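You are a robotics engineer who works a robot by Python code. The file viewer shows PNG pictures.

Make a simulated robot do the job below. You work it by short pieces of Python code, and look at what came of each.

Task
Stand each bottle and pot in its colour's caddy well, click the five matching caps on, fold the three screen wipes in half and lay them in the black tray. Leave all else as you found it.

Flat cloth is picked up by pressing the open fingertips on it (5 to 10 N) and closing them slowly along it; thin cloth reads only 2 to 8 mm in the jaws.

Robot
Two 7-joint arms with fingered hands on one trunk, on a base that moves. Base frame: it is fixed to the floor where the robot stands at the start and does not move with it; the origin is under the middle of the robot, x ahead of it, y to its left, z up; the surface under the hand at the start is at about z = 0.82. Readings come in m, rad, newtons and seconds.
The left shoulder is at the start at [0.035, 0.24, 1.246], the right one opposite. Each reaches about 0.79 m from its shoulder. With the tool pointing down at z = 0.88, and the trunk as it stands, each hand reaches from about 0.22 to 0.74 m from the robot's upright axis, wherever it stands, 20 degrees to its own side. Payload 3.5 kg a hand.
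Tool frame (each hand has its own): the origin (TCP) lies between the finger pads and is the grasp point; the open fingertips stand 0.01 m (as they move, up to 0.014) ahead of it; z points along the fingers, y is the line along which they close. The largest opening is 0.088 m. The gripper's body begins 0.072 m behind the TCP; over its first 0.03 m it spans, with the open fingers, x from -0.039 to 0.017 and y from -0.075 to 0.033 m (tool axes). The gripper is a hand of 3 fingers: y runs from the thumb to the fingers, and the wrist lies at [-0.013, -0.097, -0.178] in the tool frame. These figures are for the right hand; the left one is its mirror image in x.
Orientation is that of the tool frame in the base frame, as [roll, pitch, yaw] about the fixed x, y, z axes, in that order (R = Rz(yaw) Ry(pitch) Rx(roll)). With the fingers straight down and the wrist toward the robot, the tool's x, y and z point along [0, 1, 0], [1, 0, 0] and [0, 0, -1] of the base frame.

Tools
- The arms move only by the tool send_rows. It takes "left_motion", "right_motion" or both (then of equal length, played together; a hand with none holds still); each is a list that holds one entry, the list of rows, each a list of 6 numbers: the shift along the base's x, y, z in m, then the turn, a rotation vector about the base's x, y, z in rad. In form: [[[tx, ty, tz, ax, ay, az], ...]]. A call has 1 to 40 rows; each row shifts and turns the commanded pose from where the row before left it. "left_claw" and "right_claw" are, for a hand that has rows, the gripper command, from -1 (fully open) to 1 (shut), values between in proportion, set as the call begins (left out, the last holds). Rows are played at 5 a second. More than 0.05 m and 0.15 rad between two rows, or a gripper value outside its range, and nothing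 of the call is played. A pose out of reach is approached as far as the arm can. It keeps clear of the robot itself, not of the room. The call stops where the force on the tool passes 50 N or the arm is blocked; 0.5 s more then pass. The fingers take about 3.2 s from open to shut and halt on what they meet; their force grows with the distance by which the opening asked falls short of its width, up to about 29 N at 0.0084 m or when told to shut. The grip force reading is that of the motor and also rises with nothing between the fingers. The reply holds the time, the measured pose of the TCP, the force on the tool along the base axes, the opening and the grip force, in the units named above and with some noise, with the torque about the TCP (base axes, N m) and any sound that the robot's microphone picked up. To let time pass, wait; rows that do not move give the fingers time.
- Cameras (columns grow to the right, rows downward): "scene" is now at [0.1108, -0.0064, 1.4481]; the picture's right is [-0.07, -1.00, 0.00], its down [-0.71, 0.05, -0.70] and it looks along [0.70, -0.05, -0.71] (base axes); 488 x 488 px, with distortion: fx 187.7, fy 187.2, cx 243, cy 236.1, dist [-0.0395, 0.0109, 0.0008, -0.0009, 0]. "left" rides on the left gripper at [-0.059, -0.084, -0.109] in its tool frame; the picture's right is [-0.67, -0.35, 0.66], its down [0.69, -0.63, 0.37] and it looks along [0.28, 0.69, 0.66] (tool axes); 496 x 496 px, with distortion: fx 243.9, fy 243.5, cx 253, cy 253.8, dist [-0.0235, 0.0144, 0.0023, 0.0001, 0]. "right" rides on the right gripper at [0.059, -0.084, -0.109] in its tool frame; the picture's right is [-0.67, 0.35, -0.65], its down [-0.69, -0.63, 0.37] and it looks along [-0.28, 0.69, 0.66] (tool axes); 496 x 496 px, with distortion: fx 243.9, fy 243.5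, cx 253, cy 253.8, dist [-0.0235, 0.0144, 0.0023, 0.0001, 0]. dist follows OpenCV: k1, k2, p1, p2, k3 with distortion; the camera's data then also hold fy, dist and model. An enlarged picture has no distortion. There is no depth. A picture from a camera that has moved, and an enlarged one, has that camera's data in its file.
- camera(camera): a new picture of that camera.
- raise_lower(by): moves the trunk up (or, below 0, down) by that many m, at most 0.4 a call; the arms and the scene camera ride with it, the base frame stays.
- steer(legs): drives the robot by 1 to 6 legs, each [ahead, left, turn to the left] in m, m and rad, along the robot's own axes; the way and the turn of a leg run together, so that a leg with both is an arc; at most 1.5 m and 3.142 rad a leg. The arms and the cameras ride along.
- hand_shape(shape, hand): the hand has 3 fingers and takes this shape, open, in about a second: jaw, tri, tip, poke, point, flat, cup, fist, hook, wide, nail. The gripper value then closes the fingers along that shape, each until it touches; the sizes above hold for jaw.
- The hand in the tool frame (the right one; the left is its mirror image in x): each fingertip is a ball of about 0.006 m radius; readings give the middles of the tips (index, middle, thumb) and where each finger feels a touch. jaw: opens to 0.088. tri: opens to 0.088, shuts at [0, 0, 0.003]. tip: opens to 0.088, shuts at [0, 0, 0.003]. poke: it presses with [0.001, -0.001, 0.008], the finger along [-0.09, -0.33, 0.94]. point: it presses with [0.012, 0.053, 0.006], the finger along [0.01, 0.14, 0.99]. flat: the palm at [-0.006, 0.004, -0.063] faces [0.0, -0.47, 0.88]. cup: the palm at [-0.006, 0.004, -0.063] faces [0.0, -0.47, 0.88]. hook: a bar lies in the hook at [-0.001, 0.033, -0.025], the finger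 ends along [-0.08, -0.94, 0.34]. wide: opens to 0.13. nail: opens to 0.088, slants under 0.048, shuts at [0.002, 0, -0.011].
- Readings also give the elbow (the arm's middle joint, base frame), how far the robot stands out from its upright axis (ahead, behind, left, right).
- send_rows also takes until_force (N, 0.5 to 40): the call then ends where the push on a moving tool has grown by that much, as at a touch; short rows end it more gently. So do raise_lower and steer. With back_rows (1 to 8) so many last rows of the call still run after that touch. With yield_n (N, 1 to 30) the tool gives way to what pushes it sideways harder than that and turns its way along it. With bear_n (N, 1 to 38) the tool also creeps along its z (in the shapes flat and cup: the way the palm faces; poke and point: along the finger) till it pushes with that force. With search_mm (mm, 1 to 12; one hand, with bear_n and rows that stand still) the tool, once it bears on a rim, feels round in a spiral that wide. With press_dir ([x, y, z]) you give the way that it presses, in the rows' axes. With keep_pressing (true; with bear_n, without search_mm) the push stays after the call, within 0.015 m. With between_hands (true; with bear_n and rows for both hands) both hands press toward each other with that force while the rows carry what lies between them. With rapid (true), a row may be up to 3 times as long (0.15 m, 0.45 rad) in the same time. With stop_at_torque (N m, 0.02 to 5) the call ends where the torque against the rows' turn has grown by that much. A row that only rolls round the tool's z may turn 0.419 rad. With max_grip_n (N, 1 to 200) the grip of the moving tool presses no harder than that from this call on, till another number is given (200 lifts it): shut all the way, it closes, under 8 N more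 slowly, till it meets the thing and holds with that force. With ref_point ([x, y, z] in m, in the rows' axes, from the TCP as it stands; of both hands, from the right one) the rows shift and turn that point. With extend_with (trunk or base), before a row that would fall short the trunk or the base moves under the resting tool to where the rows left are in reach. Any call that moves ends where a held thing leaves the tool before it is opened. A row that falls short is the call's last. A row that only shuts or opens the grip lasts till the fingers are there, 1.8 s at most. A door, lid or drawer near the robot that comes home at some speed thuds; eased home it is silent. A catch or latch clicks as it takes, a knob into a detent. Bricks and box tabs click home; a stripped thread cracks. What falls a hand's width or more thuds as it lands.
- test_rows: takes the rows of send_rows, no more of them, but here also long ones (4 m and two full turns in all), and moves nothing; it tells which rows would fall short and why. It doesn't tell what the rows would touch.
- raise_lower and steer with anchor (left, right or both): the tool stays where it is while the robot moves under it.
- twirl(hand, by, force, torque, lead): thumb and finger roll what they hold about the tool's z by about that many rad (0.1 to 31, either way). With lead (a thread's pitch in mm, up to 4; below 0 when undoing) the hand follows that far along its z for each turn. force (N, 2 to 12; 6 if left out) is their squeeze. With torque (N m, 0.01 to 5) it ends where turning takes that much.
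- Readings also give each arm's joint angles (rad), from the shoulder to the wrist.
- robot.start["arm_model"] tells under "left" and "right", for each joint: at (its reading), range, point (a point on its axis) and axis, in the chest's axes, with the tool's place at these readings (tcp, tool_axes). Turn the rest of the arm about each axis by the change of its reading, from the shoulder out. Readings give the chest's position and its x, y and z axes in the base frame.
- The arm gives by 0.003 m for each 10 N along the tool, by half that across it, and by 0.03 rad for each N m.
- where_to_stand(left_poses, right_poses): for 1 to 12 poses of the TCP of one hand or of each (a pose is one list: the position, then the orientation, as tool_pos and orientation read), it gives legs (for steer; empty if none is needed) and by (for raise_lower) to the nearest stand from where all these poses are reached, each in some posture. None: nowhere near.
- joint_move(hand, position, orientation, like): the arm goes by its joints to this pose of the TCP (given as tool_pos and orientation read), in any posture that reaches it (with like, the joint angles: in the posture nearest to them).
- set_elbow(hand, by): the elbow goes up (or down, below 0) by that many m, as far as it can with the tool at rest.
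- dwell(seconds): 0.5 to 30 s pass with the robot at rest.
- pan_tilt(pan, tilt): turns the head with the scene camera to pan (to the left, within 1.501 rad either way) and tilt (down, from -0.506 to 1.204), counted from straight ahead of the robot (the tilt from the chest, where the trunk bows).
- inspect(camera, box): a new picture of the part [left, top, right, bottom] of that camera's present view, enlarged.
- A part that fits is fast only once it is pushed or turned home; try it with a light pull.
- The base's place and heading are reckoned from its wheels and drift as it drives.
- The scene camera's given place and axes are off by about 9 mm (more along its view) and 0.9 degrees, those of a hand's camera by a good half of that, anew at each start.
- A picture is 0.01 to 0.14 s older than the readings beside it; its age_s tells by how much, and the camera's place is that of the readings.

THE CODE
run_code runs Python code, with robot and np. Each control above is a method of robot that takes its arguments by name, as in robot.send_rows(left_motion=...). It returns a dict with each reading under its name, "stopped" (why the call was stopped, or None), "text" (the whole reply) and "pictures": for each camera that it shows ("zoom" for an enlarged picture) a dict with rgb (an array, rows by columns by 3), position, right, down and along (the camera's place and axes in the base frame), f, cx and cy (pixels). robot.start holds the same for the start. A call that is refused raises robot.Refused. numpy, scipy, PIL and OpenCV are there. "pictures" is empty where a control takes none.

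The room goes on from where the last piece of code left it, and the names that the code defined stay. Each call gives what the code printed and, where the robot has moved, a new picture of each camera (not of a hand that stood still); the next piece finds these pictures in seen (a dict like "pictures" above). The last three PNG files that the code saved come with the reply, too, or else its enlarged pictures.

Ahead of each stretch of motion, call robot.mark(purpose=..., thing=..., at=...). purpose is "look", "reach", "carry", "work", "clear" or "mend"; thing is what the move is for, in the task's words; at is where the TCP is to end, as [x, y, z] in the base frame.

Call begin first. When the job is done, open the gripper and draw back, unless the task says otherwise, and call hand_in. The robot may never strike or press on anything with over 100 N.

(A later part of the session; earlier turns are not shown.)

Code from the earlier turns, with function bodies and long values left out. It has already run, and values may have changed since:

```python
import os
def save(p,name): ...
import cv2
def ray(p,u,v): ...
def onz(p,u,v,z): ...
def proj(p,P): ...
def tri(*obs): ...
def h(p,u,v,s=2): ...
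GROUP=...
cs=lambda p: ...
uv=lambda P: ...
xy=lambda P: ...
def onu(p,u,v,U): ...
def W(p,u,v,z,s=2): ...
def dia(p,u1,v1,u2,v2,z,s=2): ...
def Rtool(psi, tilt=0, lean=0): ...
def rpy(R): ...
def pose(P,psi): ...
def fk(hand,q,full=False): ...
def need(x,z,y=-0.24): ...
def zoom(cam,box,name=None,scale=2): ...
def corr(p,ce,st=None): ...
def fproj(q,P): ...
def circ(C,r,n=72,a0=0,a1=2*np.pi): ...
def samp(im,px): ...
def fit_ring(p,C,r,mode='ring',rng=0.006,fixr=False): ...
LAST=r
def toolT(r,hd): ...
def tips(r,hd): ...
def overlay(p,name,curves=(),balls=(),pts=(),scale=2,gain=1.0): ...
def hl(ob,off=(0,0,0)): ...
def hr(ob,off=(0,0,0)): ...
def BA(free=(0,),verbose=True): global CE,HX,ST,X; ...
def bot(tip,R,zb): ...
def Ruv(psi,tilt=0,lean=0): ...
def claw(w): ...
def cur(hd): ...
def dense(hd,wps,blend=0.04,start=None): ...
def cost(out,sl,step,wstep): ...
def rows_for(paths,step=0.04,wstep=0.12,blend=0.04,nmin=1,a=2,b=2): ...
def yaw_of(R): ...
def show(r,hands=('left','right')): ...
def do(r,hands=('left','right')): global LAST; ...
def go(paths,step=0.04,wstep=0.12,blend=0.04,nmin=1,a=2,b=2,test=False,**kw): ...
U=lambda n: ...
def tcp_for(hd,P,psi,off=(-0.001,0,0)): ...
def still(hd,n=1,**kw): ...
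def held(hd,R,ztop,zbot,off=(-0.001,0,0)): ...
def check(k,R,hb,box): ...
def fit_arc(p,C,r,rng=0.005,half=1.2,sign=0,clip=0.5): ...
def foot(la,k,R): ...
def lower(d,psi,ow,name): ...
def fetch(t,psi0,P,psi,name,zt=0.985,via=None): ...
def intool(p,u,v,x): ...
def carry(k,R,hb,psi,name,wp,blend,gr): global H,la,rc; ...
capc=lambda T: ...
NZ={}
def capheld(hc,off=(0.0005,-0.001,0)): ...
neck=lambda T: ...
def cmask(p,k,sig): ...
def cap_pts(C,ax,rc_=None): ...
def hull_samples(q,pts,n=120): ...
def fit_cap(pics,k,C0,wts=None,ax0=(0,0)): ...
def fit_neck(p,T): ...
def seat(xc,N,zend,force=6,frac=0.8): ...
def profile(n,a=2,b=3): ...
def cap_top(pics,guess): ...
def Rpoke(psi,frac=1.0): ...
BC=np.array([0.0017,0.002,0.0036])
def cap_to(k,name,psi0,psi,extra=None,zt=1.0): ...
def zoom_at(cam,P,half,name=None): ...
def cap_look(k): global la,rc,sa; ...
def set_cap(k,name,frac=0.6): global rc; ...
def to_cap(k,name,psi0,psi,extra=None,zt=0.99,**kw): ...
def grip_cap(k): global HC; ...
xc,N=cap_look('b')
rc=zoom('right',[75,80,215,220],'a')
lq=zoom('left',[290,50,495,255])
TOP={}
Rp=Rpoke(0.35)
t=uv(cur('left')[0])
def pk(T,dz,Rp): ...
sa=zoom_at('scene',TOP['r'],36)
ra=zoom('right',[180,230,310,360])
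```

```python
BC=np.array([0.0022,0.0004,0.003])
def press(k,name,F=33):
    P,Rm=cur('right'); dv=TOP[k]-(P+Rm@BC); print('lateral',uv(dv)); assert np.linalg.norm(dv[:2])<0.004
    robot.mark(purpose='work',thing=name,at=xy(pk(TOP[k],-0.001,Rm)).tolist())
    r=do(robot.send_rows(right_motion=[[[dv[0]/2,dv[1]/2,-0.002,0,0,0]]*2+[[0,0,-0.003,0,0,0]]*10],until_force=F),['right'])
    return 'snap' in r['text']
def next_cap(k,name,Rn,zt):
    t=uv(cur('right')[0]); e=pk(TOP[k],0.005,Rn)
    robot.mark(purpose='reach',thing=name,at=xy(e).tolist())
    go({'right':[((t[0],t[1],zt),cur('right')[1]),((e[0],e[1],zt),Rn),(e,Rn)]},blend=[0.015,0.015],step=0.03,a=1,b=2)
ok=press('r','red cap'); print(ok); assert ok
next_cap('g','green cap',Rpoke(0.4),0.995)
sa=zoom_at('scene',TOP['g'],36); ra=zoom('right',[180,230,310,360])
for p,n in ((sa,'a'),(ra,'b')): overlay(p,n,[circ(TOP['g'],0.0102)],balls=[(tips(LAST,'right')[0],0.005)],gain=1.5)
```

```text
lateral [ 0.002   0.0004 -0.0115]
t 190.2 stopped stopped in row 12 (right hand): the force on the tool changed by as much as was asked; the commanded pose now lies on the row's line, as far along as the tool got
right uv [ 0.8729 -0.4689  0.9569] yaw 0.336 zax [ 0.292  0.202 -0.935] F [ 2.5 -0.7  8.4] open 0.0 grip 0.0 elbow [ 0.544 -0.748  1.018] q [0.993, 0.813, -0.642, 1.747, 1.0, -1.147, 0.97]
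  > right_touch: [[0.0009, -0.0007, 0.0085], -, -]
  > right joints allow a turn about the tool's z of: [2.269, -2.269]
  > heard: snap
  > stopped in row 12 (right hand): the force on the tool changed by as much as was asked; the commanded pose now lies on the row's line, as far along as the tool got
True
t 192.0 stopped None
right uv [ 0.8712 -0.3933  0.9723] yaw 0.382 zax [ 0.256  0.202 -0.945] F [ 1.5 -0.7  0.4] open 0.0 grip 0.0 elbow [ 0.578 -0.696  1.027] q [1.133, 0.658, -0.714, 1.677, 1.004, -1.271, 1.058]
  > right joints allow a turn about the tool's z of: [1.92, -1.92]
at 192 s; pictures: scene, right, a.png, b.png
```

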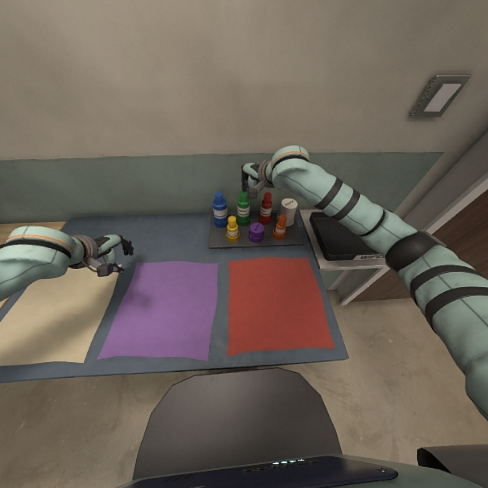

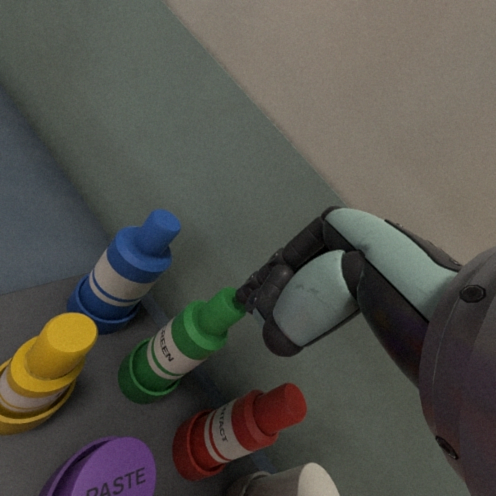

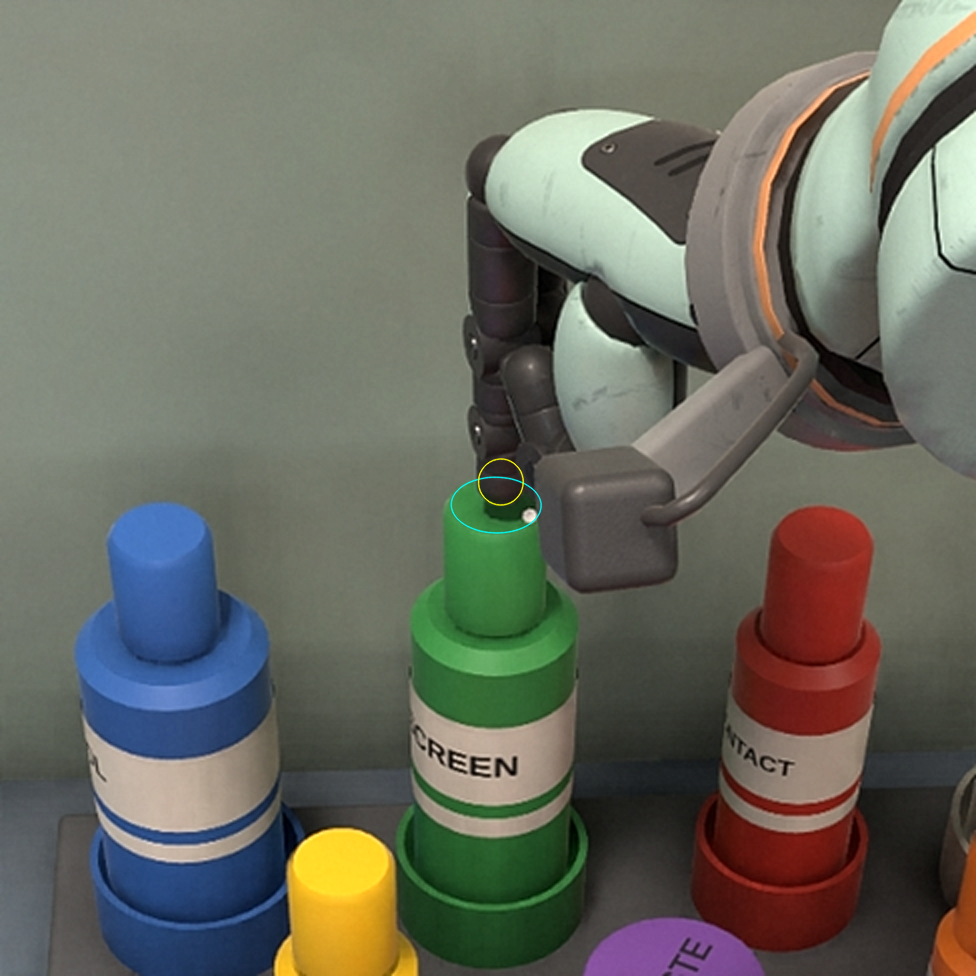

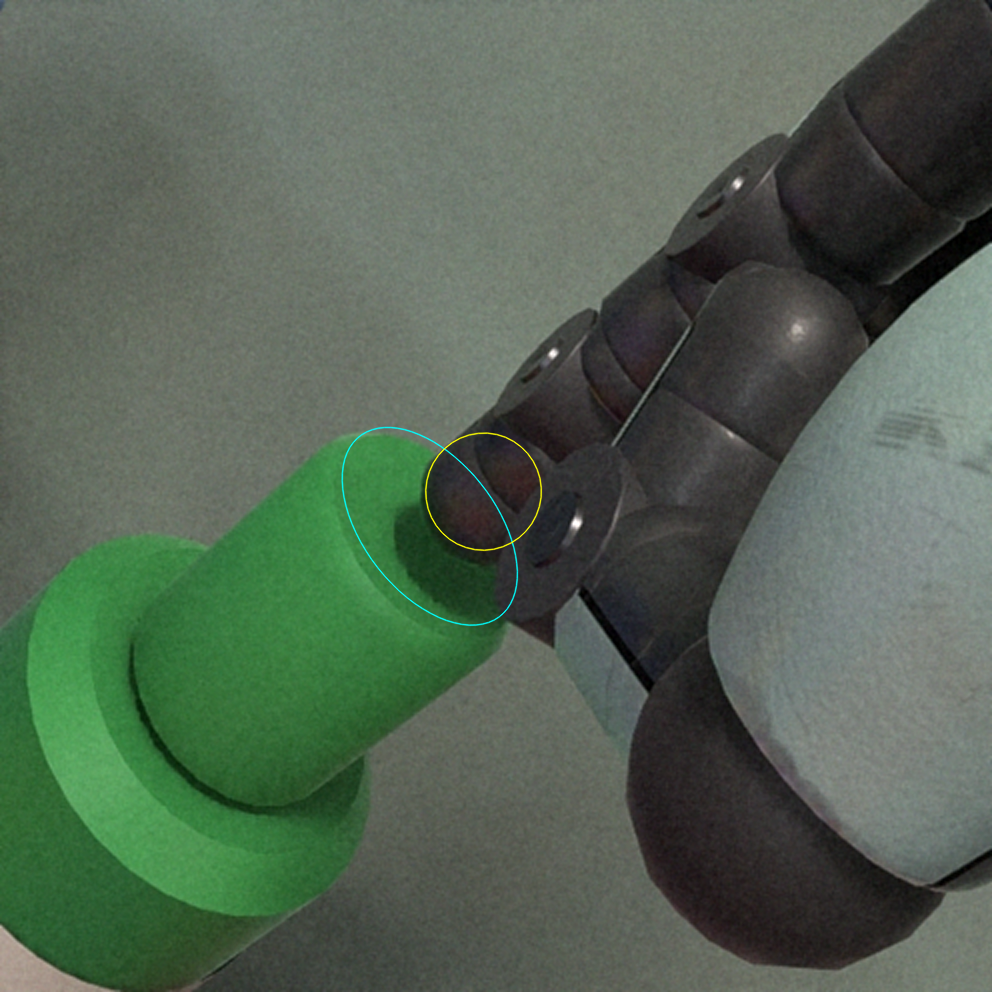

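```python
def next_cap(k,name,Rn,zt):
    t=uv(cur('right')[0]); e=pk(TOP[k],0.008,Rn)
    robot.mark(purpose='reach',thing=name,at=xy(e).tolist())
    go({'right':[((t[0],t[1],zt),cur('right')[1]),((e[0],e[1],zt),Rn),(e,Rn)]},blend=[0.015,0.015],step=0.03,a=1,b=2)
ok=press('g','green cap'); print(ok); assert ok
sa=zoom_at('scene',TOP['b'],36); c,rr,sco,ob=fit_ring(sa,TOP['b'],0.0102,mode='edge',rng=0.003,fixr=True); print('blue top',uv(c),uv(TOP['b']),sco)
TOP['b']=(TOP['b']+c)/2
next_cap('b','blue cap',Rpoke(0.45),0.995)
ok=press('b','blue cap'); print(ok); assert ok
next_cap('y','yellow cap',Rpoke(0.4),0.985)
ok=press('y','yellow cap'); print(ok)
ra=zoom('right',[130,200,330,400],'a')
```

```text
lateral [ 0.0018  0.0004 -0.0076]
t 194.6 stopped stopped in row 10 (right hand): the force on the tool changed by as much as was asked; the commanded pose now lies on the row's line, as far along as the tool got
right uv [ 0.8735 -0.3917  0.9668] yaw 0.384 zax [ 0.265  0.209 -0.941] F [ 2.4 -2.1  6.5] open 0.0 grip 0.0 elbow [ 0.577 -0.694  1.021] q [1.119, 0.648, -0.714, 1.665, 0.976, -1.239, 1.044]
  > right_touch: [[0.0009, 0.001, 0.0081], -, -]
  > right joints allow a turn about the tool's z of: [1.92, -1.92]
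  > heard: snap
  > stopped in row 10 (right hand): the force on the tool changed by as much as was asked; the commanded pose now lies on the row's line, as far along as the tool got
True
blue top [ 0.8754 -0.3136  0.9569] [ 0.8749 -0.3138  0.9569] 0.18783793747171243
t 196.3 stopped None
right uv [ 0.8749 -0.3167  0.9705] yaw 0.431 zax [ 0.247  0.215 -0.945] F [-0.6 -0.6  0. ] open 0.0 grip 0.1 elbow [ 0.597 -0.636  1.029] q [1.225, 0.473, -0.771, 1.527, 0.934, -1.258, 1.065]
  > right joints allow a turn about the tool's z of: [1.92, -1.571]
lateral [ 0.0001  0.0003 -0.0111]
t 199.0 stopped stopped in row 11 (right hand): the force on the tool changed by as much as was asked; the commanded pose now lies on the row's line, as far along as the tool got
right uv [ 0.8759 -0.3166  0.9622] yaw 0.431 zax [ 0.257  0.222 -0.941] F [ 2.9 -1.   5.5] open 0.0 grip 0.1 elbow [ 0.595 -0.636  1.022] q [1.204, 0.468, -0.771, 1.525, 0.901, -1.229, 1.052]
  > right_touch: [[0.0009, -0.0013, 0.0081], -, -]
  > right joints allow a turn about the tool's z of: [1.92, -1.571]
  > heard: snap
  > stopped in row 11 (right hand): the force on the tool changed by as much as was asked; the commanded pose now lies on the row's line, as far along as the tool got
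True
t 201.6 stopped None
right uv [ 0.801  -0.3539  0.9343] yaw 0.387 zax [ 0.26   0.212 -0.942] F [ 1.4 -0.2  1.5] open 0.0 grip 0.1 elbow [ 0.558 -0.686  0.982] q [0.998, 0.583, -0.768, 1.906, 0.827, -1.414, 1.271]
  > right joints allow a turn about the tool's z of: [1.396, -4.887]
lateral [ 0.0005  0.0004 -0.01  ]
t 204.2 stopped stopped in row 10 (right hand): the force on the tool changed by as much as was asked; the commanded pose now lies on the row's line, as far along as the tool got
right uv [ 0.8024 -0.3531  0.927 ] yaw 0.388 zax [ 0.275  0.215 -0.937] F [ 0.7 -1.5  6.5] open 0.0 grip 0.1 elbow [ 0.555 -0.688  0.979] q [0.984, 0.585, -0.782, 1.902, 0.784, -1.377, 1.269]
  > right_touch: [[0.0014, 0.0001, 0.0085], -, -]
  > right joints allow a turn about the tool's z of: [1.396, -4.887]
  > heard: snap
  > stopped in row 10 (right hand): the force on the tool changed by as much as was asked; the commanded pose now lies on the row's line, as far along as the tool got
True
at 204 s; pictures: scene, right, a.png
```

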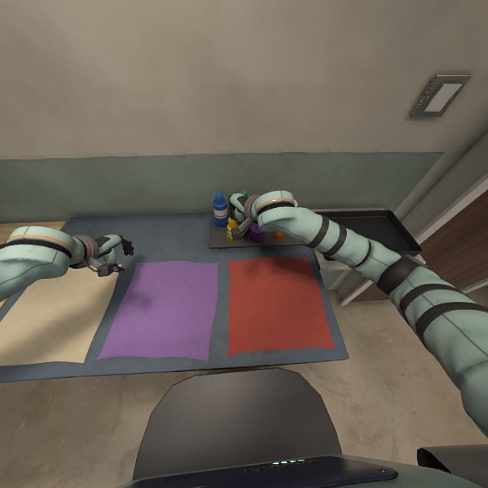

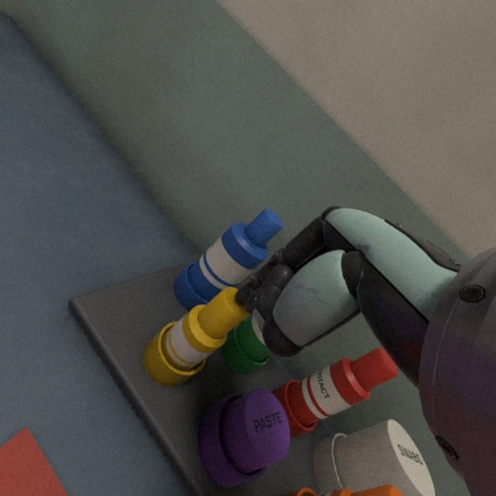

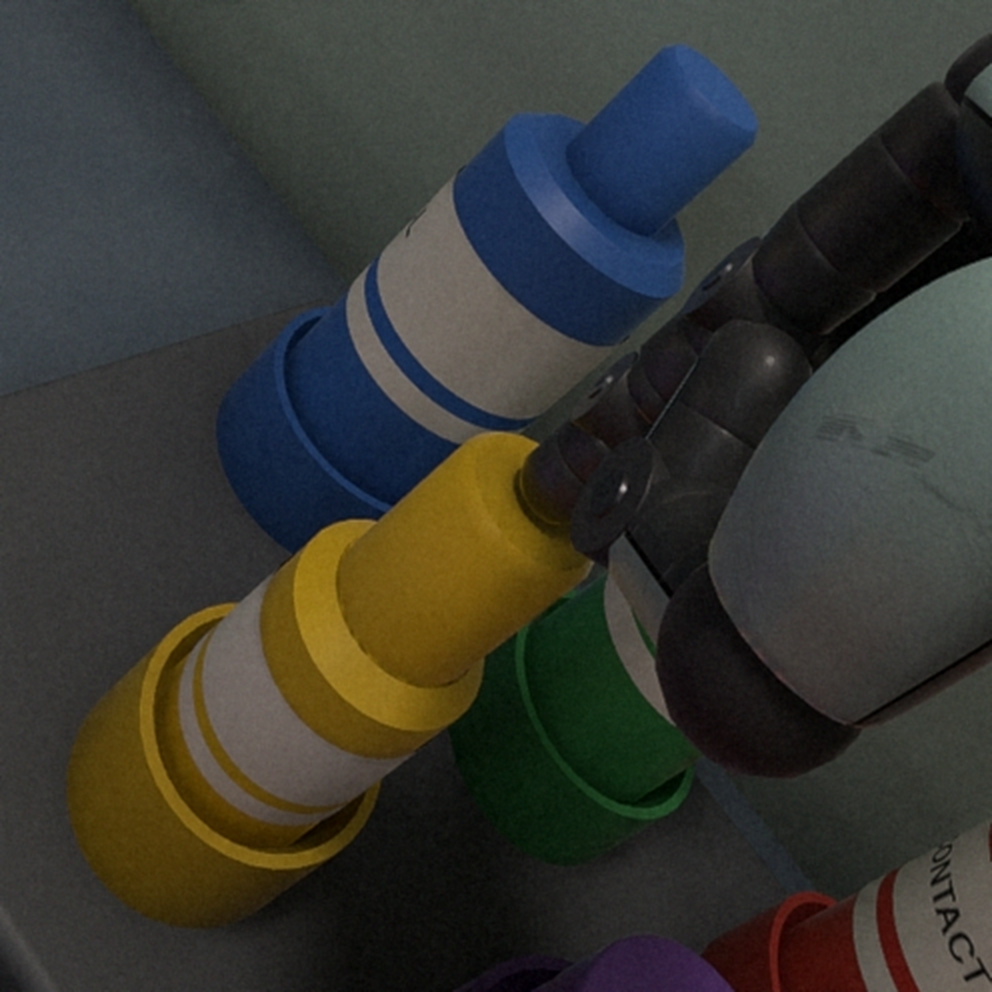

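```python
WH=dict(purple=(285,25,0.22),red=(5,14,0.42),beige=(38,14,0.2))
def wipe_outline(p,name,z,seed):
    hsv=cv2.cvtColor(cv2.GaussianBlur(p['rgb'],(0,0),0.8).astype(np.float32)/255,cv2.COLOR_RGB2HSV); h0,w_,s0=WH[name]
    m=((np.abs((hsv[...,0]-h0+180)%360-180)<w_)&(hsv[...,1]>s0)&(hsv[...,2]>0.08)).astype(np.uint8)
    m=cv2.morphologyEx(m,cv2.MORPH_OPEN,np.ones((3,3),np.uint8)); n,lab=cv2.connectedComponents(m)
    q=cs(p); u,v=fproj(q,xy((*seed,z)))[0]; mm=(lab==lab[int(v),int(u)]).astype(np.uint8)
    c=max(cv2.findContours(mm,cv2.RETR_EXTERNAL,cv2.CHAIN_APPROX_NONE)[0],key=len)[:,0].astype(float)
    return np.array([uv(onz(q,a,b,z))[:2] for a,b in c[::2]])
sp=zoom('scene',[90,245,230,375],'a'); sr=zoom('scene',[215,240,350,370],'b')
OP=wipe_outline(sp,'purple',0.823,(0.6,-0.17)); OR_=wipe_outline(sr,'red',0.823,(0.6,-0.45))
def sections(O,vs):
    for v in vs:
        s=O[np.abs(O[:,1]-v)<0.004]; m=s[:,0].mean(); a,b=s[s[:,0]<m,0].mean(),s[s[:,0]>m,0].mean(); print('v',v,'near %.4f far %.4f mid %.4f len %.4f'%(a,b,(a+b)/2,b-a))
    s=O[np.abs(O[:,0]-0.595)<0.012]; m=s[:,1].mean(); print('sides',s[s[:,1]>m,1].mean(),s[s[:,1]<m,1].mean())
sections(OP,(-0.06,-0.08,-0.12,-0.17,-0.22,-0.25,-0.27)); sections(OR_,(-0.345,-0.365,-0.4,-0.45,-0.5,-0.545,-0.565))
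robot.mark(purpose='clear',thing='yellow cap',at=xy((0.802,-0.353,1.02)).tolist())
r=do(robot.raise_lower(by=0.1,anchor='left')); print(uv(np.array(r['chest position'])))
```

```text
v -0.06 near 0.4797 far 0.7008 mid 0.5903 len 0.2211
v -0.08 near 0.4811 far 0.7259 mid 0.6035 len 0.2447
v -0.12 near 0.4791 far 0.7253 mid 0.6022 len 0.2462
v -0.17 near 0.4743 far 0.7271 mid 0.6007 len 0.2528
v -0.22 near 0.4716 far 0.7206 mid 0.5961 len 0.2489
v -0.25 near 0.4669 far 0.7138 mid 0.5904 len 0.2469
v -0.27 near 0.4628 far 0.7117 mid 0.5872 len 0.2489
sides -0.04610191712740966 -0.29968684649458877
v -0.345 near 0.4690 far 0.7174 mid 0.5932 len 0.2485
v -0.365 near 0.4717 far 0.7172 mid 0.5944 len 0.2455
v -0.4 near 0.4729 far 0.7188 mid 0.5959 len 0.2459
v -0.45 near 0.4701 far 0.7232 mid 0.5966 len 0.2531
v -0.5 near 0.4706 far 0.7185 mid 0.5945 len 0.2479
v -0.545 near 0.4664 far 0.7128 mid 0.5896 len 0.2464
v -0.565 near 0.4636 far 0.7132 mid 0.5884 len 0.2497
sides -0.33168169462691294 -0.5842661554462041
t 206.4 stopped None
left uv [ 0.6892 -0.0654  0.8932] yaw -0.070 zax [ 0.004 -0.    -1.   ] F [-1.2 -0.8 -0.6] open 0.0401 grip 0.0 elbow [0.371 0.139 1.089] q [0.363, 1.042, -0.6, 2.026, 0.909, -1.292, 1.196]
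right uv [ 0.8011 -0.3538  1.0233] yaw 0.390 zax [ 0.259  0.208 -0.943] F [ 0.5 -1.1 -0.6] open 0.0 grip 0.0 elbow [ 0.512 -0.65   1.051] q [0.813, 0.389, -0.614, 1.749, 0.761, -1.374, 1.007]
[ 0.2333 -0.3457  1.2382]
at 206 s; pictures: scene, right, a.png, b.png
```

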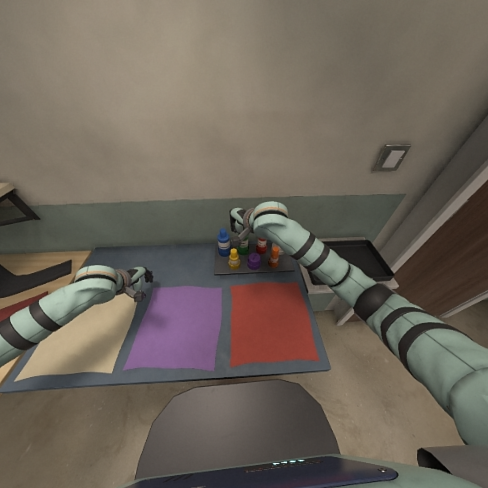

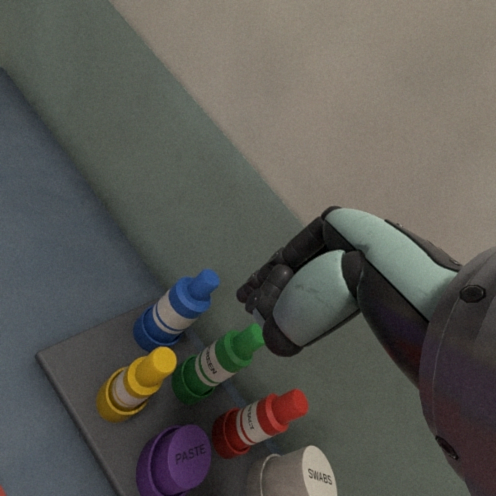

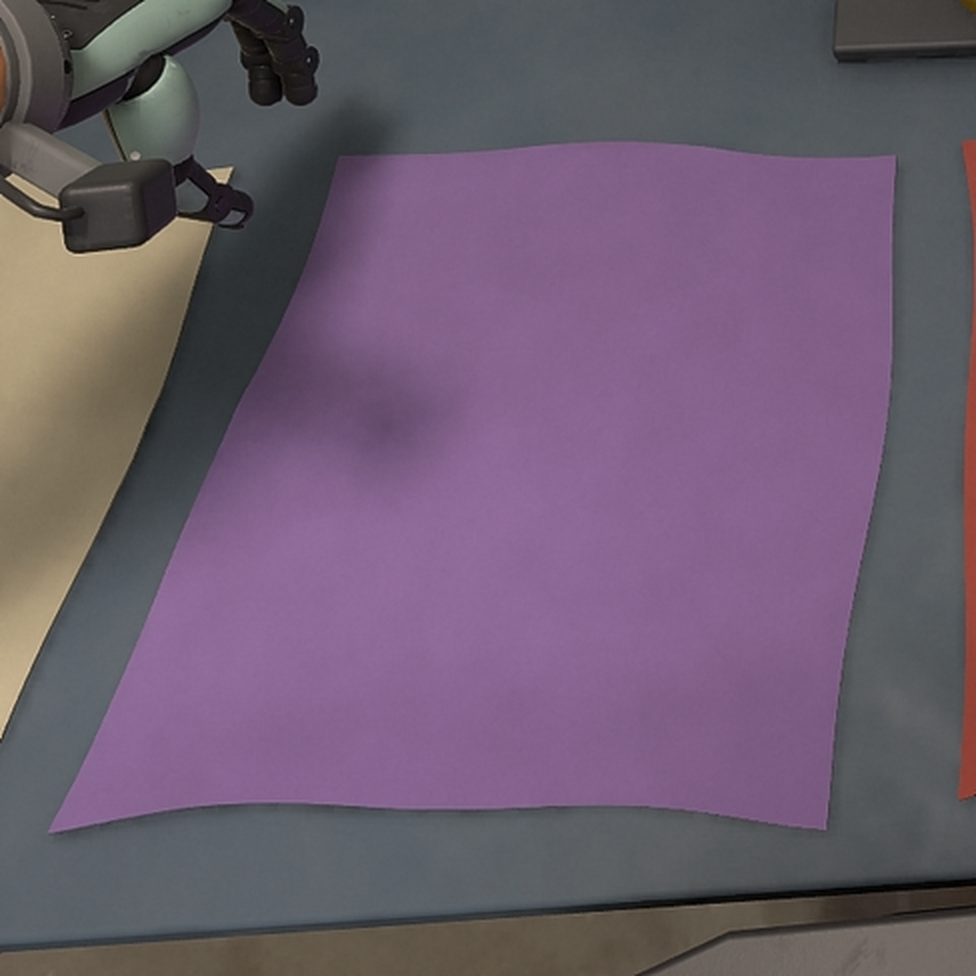

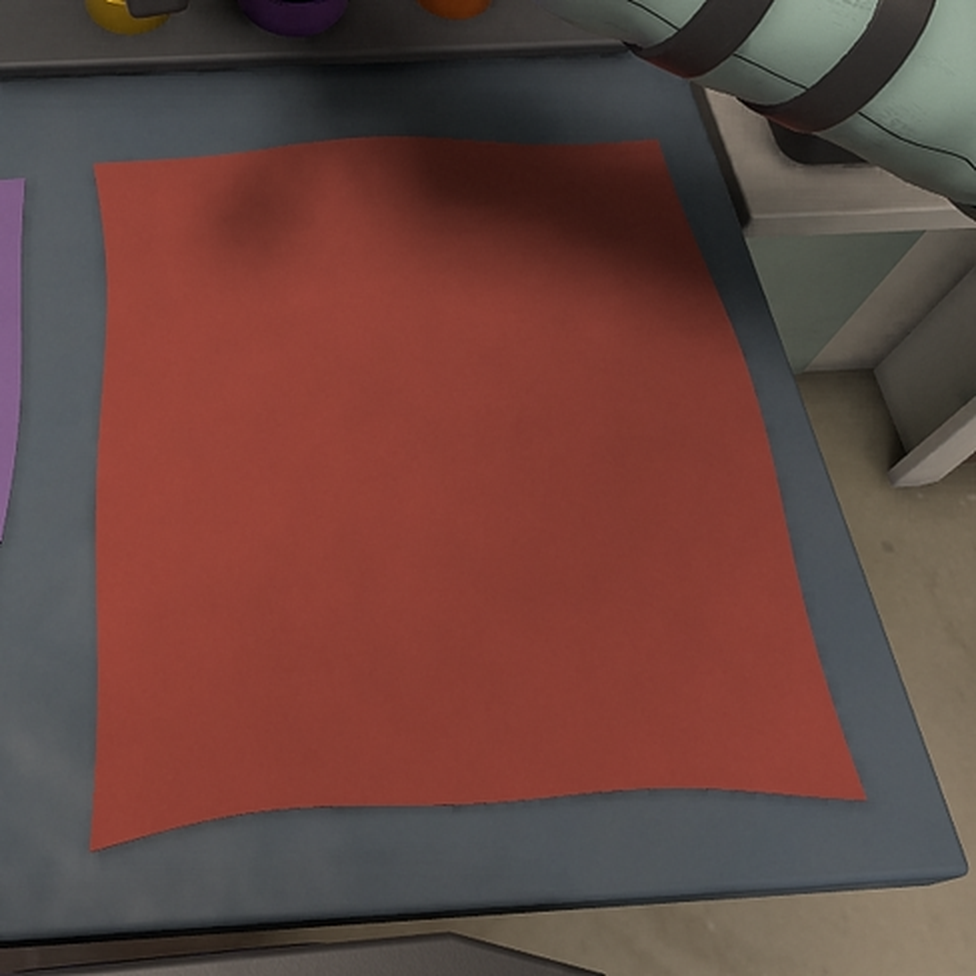

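```python
robot.mark(purpose='reach',thing='purple wipe',at=xy((0.588,-0.27,0.84)).tolist())
r=do(robot.hand_shape(shape='jaw',hand='right'),['right'])
gl=np.array([0.6035,-0.076,0.842]); gr=np.array([0.588,-0.270,0.842]); psw=-0.075
PATH={'left':[(gl+[0.01,0,0.035],psw),(gl,psw)],'right':[((0.72,-0.33,1.0),0.25),(gr+[0,0,0.05],psw),(gr,psw)]}
go(PATH,blend={'left':0.02,'right':[0.08,0.035]},b=3,left_claw=claw(0.046),right_claw=claw(0.046))
print(LAST['left_fingertips'],LAST['right_fingertips']); print([uv(t) for hd in ('left','right') for t in tips(LAST,hd)])
sa=zoom('scene',[200,215,300,315],'a')
```

```text
t 207.3 stopped None
right uv [ 0.8011 -0.3539  1.0239] yaw 0.389 zax [ 0.262  0.208 -0.943] F [ 0.5 -1.1 -0.6] open 0.0806 grip 0.0 elbow [ 0.512 -0.65   1.051] q [0.813, 0.389, -0.614, 1.751, 0.761, -1.375, 1.009]
t 210.2 stopped None
left uv [ 0.603  -0.0755  0.8421] yaw -0.078 zax [ 0.003 -0.002 -1.   ] F [-0.7 -1.9 -0.2] open 0.0448 grip 0.0 elbow [0.305 0.144 1.071] q [0.093, 1.037, -0.63, 2.18, 0.62, -1.218, 1.285]
right uv [ 0.5879 -0.27    0.8424] yaw -0.077 zax [ 0.003 -0.002 -1.   ] F [0.2 0.5 0.2] open 0.046 grip 0.0 elbow [ 0.459 -0.562  0.996] q [0.681, 0.082, -1.246, 1.7, 0.696, -2.142, 2.236]
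  > left joints allow a turn about the tool's z of: [0.698, -1.396]
  > right joints allow a turn about the tool's z of: [0.349, -1.571]
[[-0.0047, 0.0288, 0.0026], [0.0085, 0.029, 0.0026], [-0.0002, -0.0286, 0.0027]] [[0.0059, 0.029, 0.0031], [-0.0091, 0.0288, 0.0029], [-0.0001, -0.0304, 0.0026]]
[array([ 0.6314, -0.0825,  0.8396]), array([ 0.6326, -0.0693,  0.8396]), array([ 0.5745, -0.0735,  0.8393]), array([ 0.6173, -0.2663,  0.8394]), array([ 0.616 , -0.2813,  0.8396]), array([ 0.5576, -0.2677,  0.8397])]
at 210 s; pictures: scene, right, left, a.png
```

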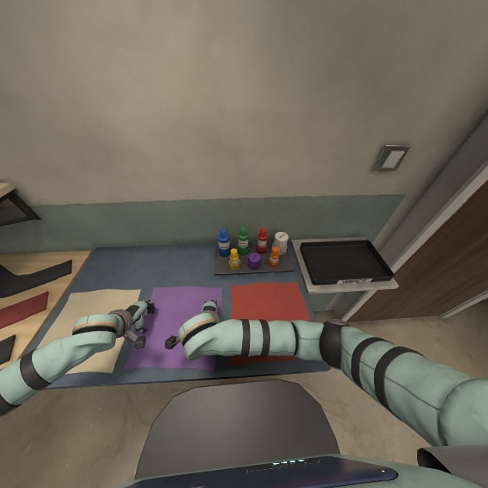

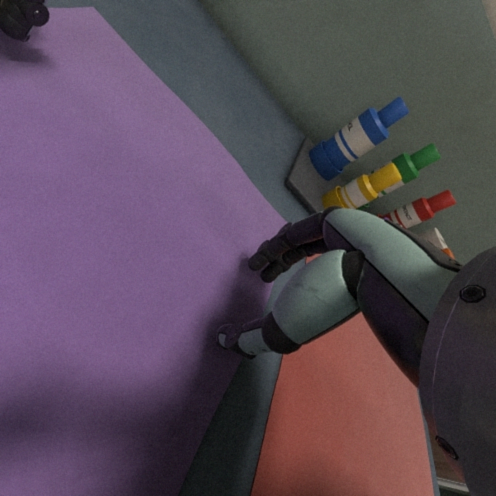

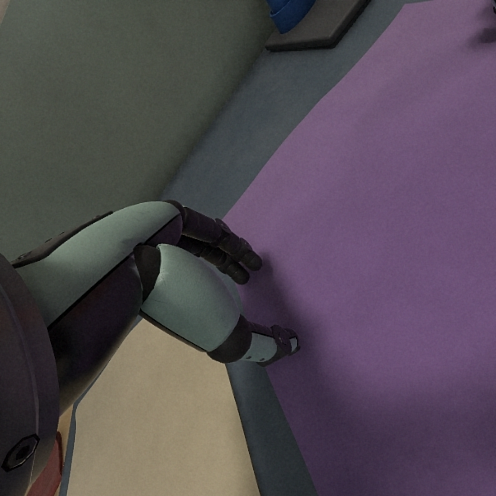

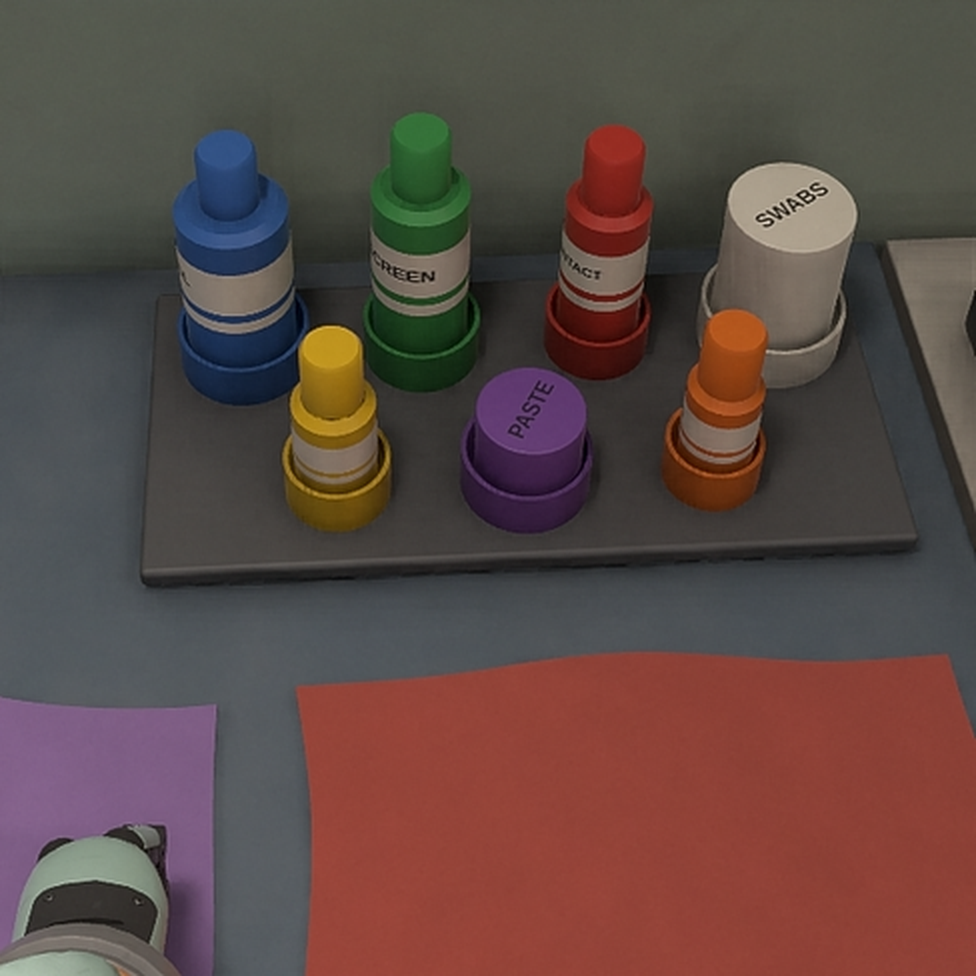

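```python
Z=lambda n:[[[0]*6]*n]
robot.mark(purpose='work',thing='purple wipe',at=xy((0.588,-0.27,0.83)).tolist())
r=do(robot.send_rows(left_motion=Z(7),right_motion=Z(7),bear_n=7)); print(r['left_fingertips'],r['right_fingertips'])
```

```text
t 211.8 stopped None
left uv [ 0.6032 -0.0762  0.8308] yaw -0.078 zax [ 0.007 -0.001 -1.   ] F [ 0.1 -0.6  7.8] open 0.045 grip 0.0 elbow [0.304 0.14  1.065] q [0.086, 1.012, -0.642, 2.147, 0.581, -1.189, 1.271]
right uv [ 0.5875 -0.2704  0.8303] yaw -0.075 zax [ 0.006 -0.    -1.   ] F [1.4 0.4 1.2] open 0.0462 grip 0.0 elbow [ 0.459 -0.563  0.996] q [0.682, 0.086, -1.271, 1.669, 0.668, -2.089, 2.231]
  > left_mean force: [-0.51, -1.57, 1.82]
  > right_mean force: [0.4, 0.51, 0.6]
  > left joints allow a turn about the tool's z of: [0.698, -1.396]
  > right joints allow a turn about the tool's z of: [0.349, -1.571]
[[-0.0047, 0.0288, 0.0026], [0.0085, 0.029, 0.0026], [0.0003, -0.03, 0.0018]] [[0.0059, 0.029, 0.0031], [-0.0091, 0.0288, 0.0029], [-0.0001, -0.0304, 0.0026]]
at 212 s; pictures: scene, right, left
```

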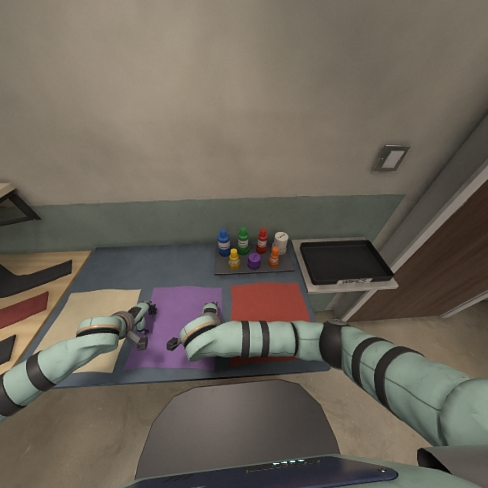

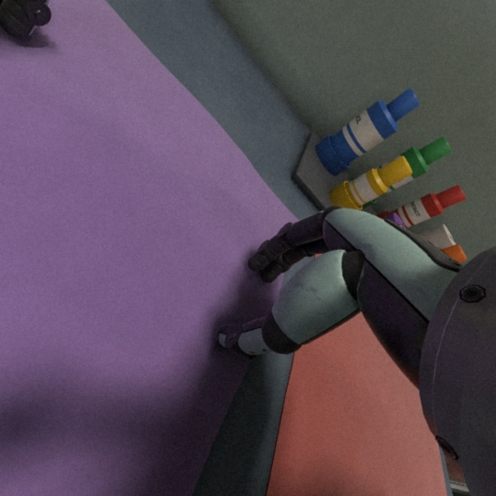

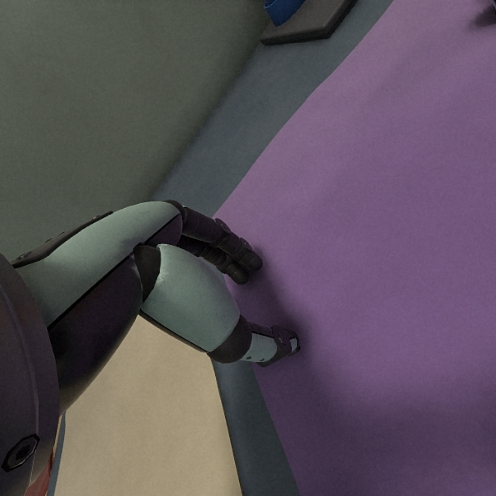

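```python
r=do(robot.send_rows(left_motion=Z(4),right_motion=Z(4),bear_n=7)); print(r['left_fingertips'],r['right_fingertips'],r['left_ft_torque'],r['right_ft_torque'])
la=zoom('left',[210,230,340,380],'a'); ra=zoom('right',[180,230,310,380],'b')
```

```text
t 212.8 stopped None
left uv [ 0.6031 -0.076   0.8309] yaw -0.078 zax [ 0.007 -0.001 -1.   ] F [-0.  -0.2  8.2] open 0.0454 grip 0.0 elbow [0.304 0.14  1.064] q [0.086, 1.012, -0.642, 2.145, 0.583, -1.189, 1.271]
right uv [ 0.5877 -0.2703  0.83  ] yaw -0.075 zax [ 0.006 -0.    -1.   ] F [1.4 0.3 6.5] open 0.0462 grip 0.1 elbow [ 0.46  -0.563  0.996] q [0.682, 0.086, -1.271, 1.667, 0.667, -2.086, 2.229]
  > left_mean force: [0.19, -0.86, 6.94]
  > right_mean force: [0.93, 0.53, 6.11]
  > left joints allow a turn about the tool's z of: [0.698, -1.396]
  > right joints allow a turn about the tool's z of: [0.349, -1.571]
[[-0.0047, 0.0288, 0.0026], [0.0085, 0.029, 0.0026], [0.0003, -0.03, 0.0018]] [[0.0059, 0.029, 0.0031], [-0.0091, 0.0288, 0.0029], [-0.0001, -0.0304, 0.0026]] [0.17, -0.13, 0.11] [0.06, 0.21, 0.18]
at 213 s; pictures: scene, a.png, b.png
```

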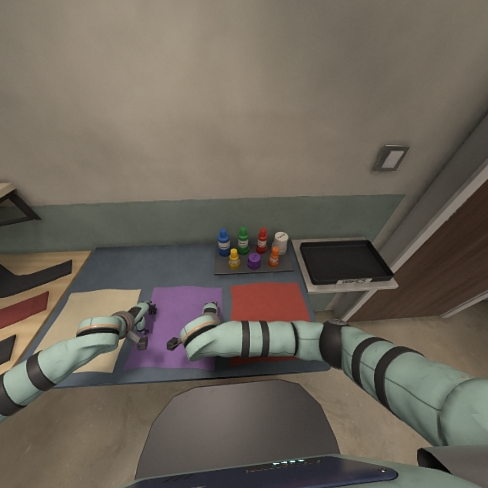

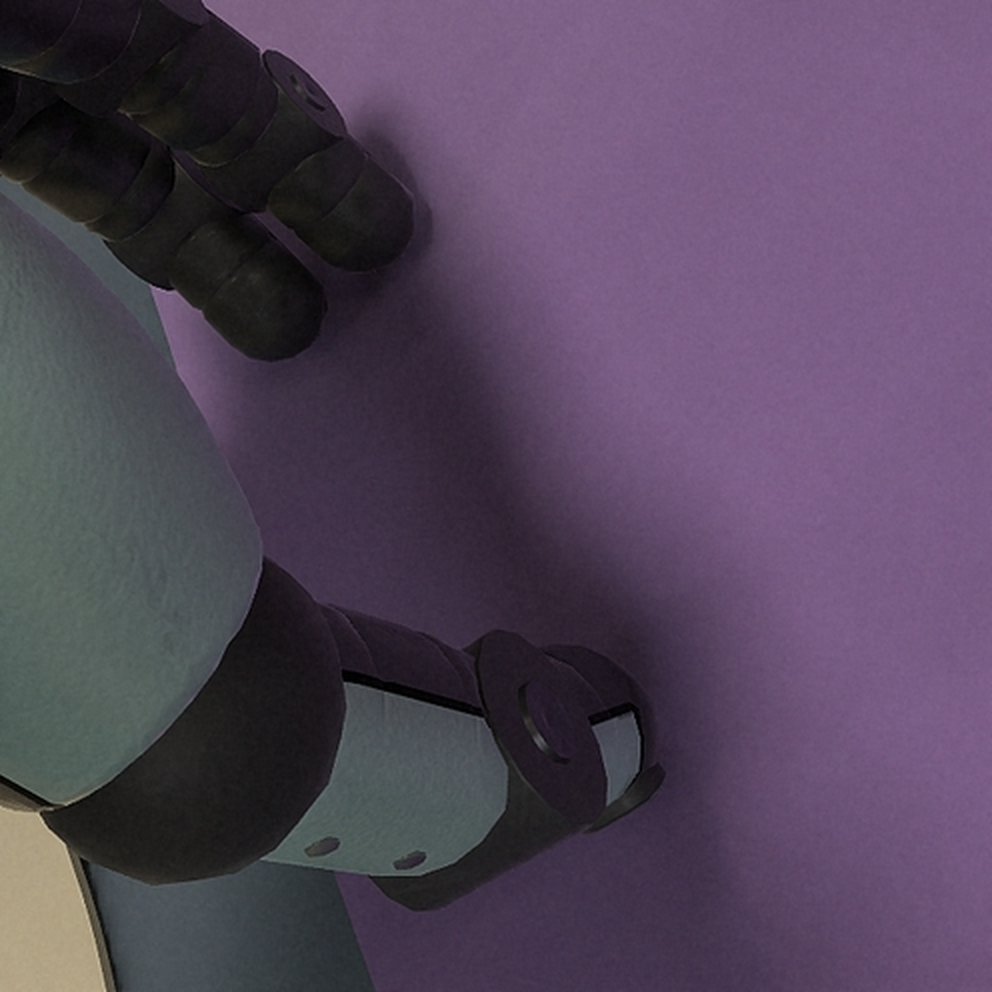

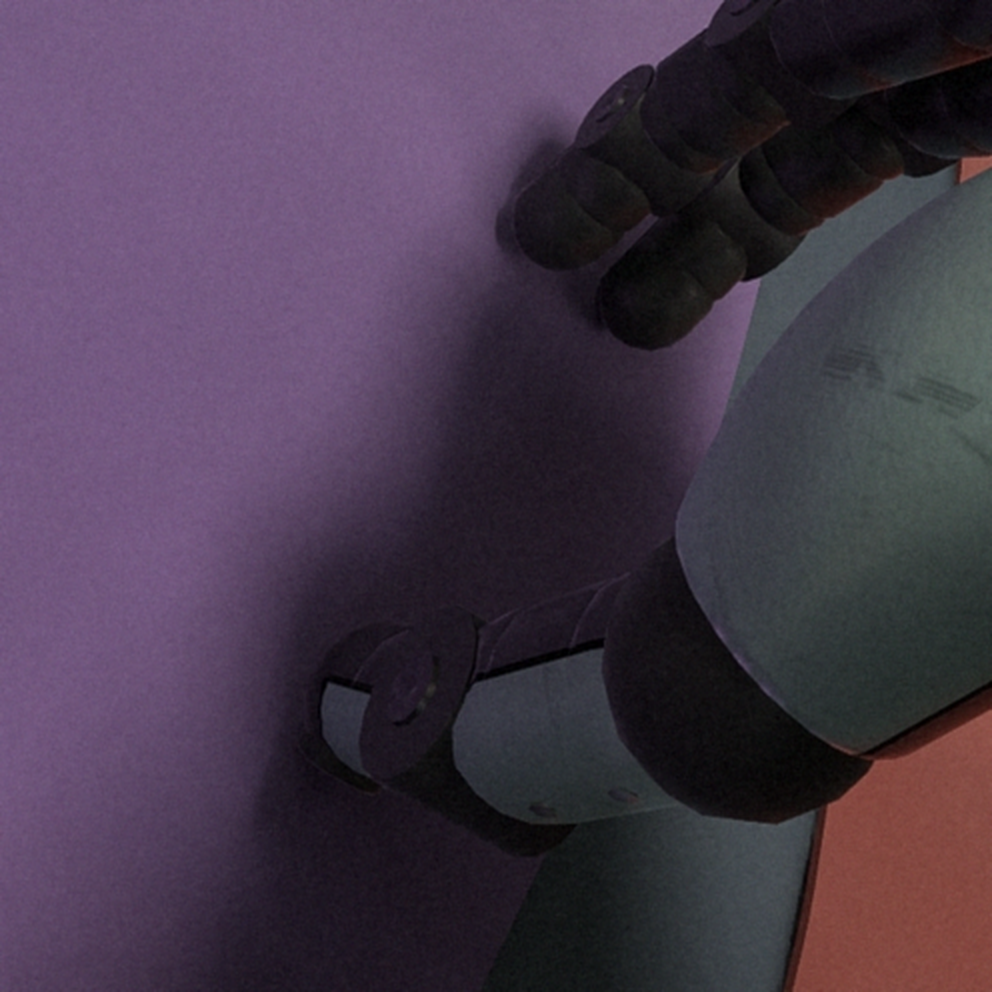

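```python
r=do(robot.send_rows(left_motion=Z(11),right_motion=Z(11),bear_n=7,left_claw=1,right_claw=1,max_grip_n=15)); print(r['left_fingertips'],r['right_fingertips'])
la=zoom('left',[190,200,390,400],'a'); ra=zoom('right',[130,200,330,400],'b'); sa=zoom('scene',[110,270,235,380],'c')
```

```text
t 216.2 stopped stopped in row 1 (left hand): the held thing left the tool; the commanded pose is now the measured one
left uv [ 0.6033 -0.0763  0.8309] yaw -0.077 zax [ 0.004 -0.    -1.   ] F [-2.1 -0.3  2.1] open 0.0097 grip 0.1 elbow [0.303 0.139 1.064] q [0.087, 1.012, -0.642, 2.147, 0.588, -1.196, 1.271]
right uv [ 0.5891 -0.2702  0.8305] yaw -0.077 zax [ 0.007  0.001 -1.   ] F [2.7 0.4 4.7] open 0.0055 grip 14.4 elbow [ 0.46  -0.563  0.996] q [0.682, 0.086, -1.269, 1.669, 0.661, -2.084, 2.229]
  > left joints allow a turn about the tool's z of: [0.698, -1.396]
  > right joints allow a turn about the tool's z of: [0.349, -1.571]
  > stopped in row 1 (left hand): the held thing left the tool; the commanded pose is now the measured one
[[-0.0047, -0.0009, 0.0029], [0.0099, 0.0213, 0.0026], [0.001, -0.0088, 0.002]] [[0.0051, 0.0052, 0.0026], [-0.0081, 0.0037, 0.0022], [0.0006, -0.0069, -0.0002]]
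at 216 s; pictures: scene, right, left, a.png, b.png, c.png
```

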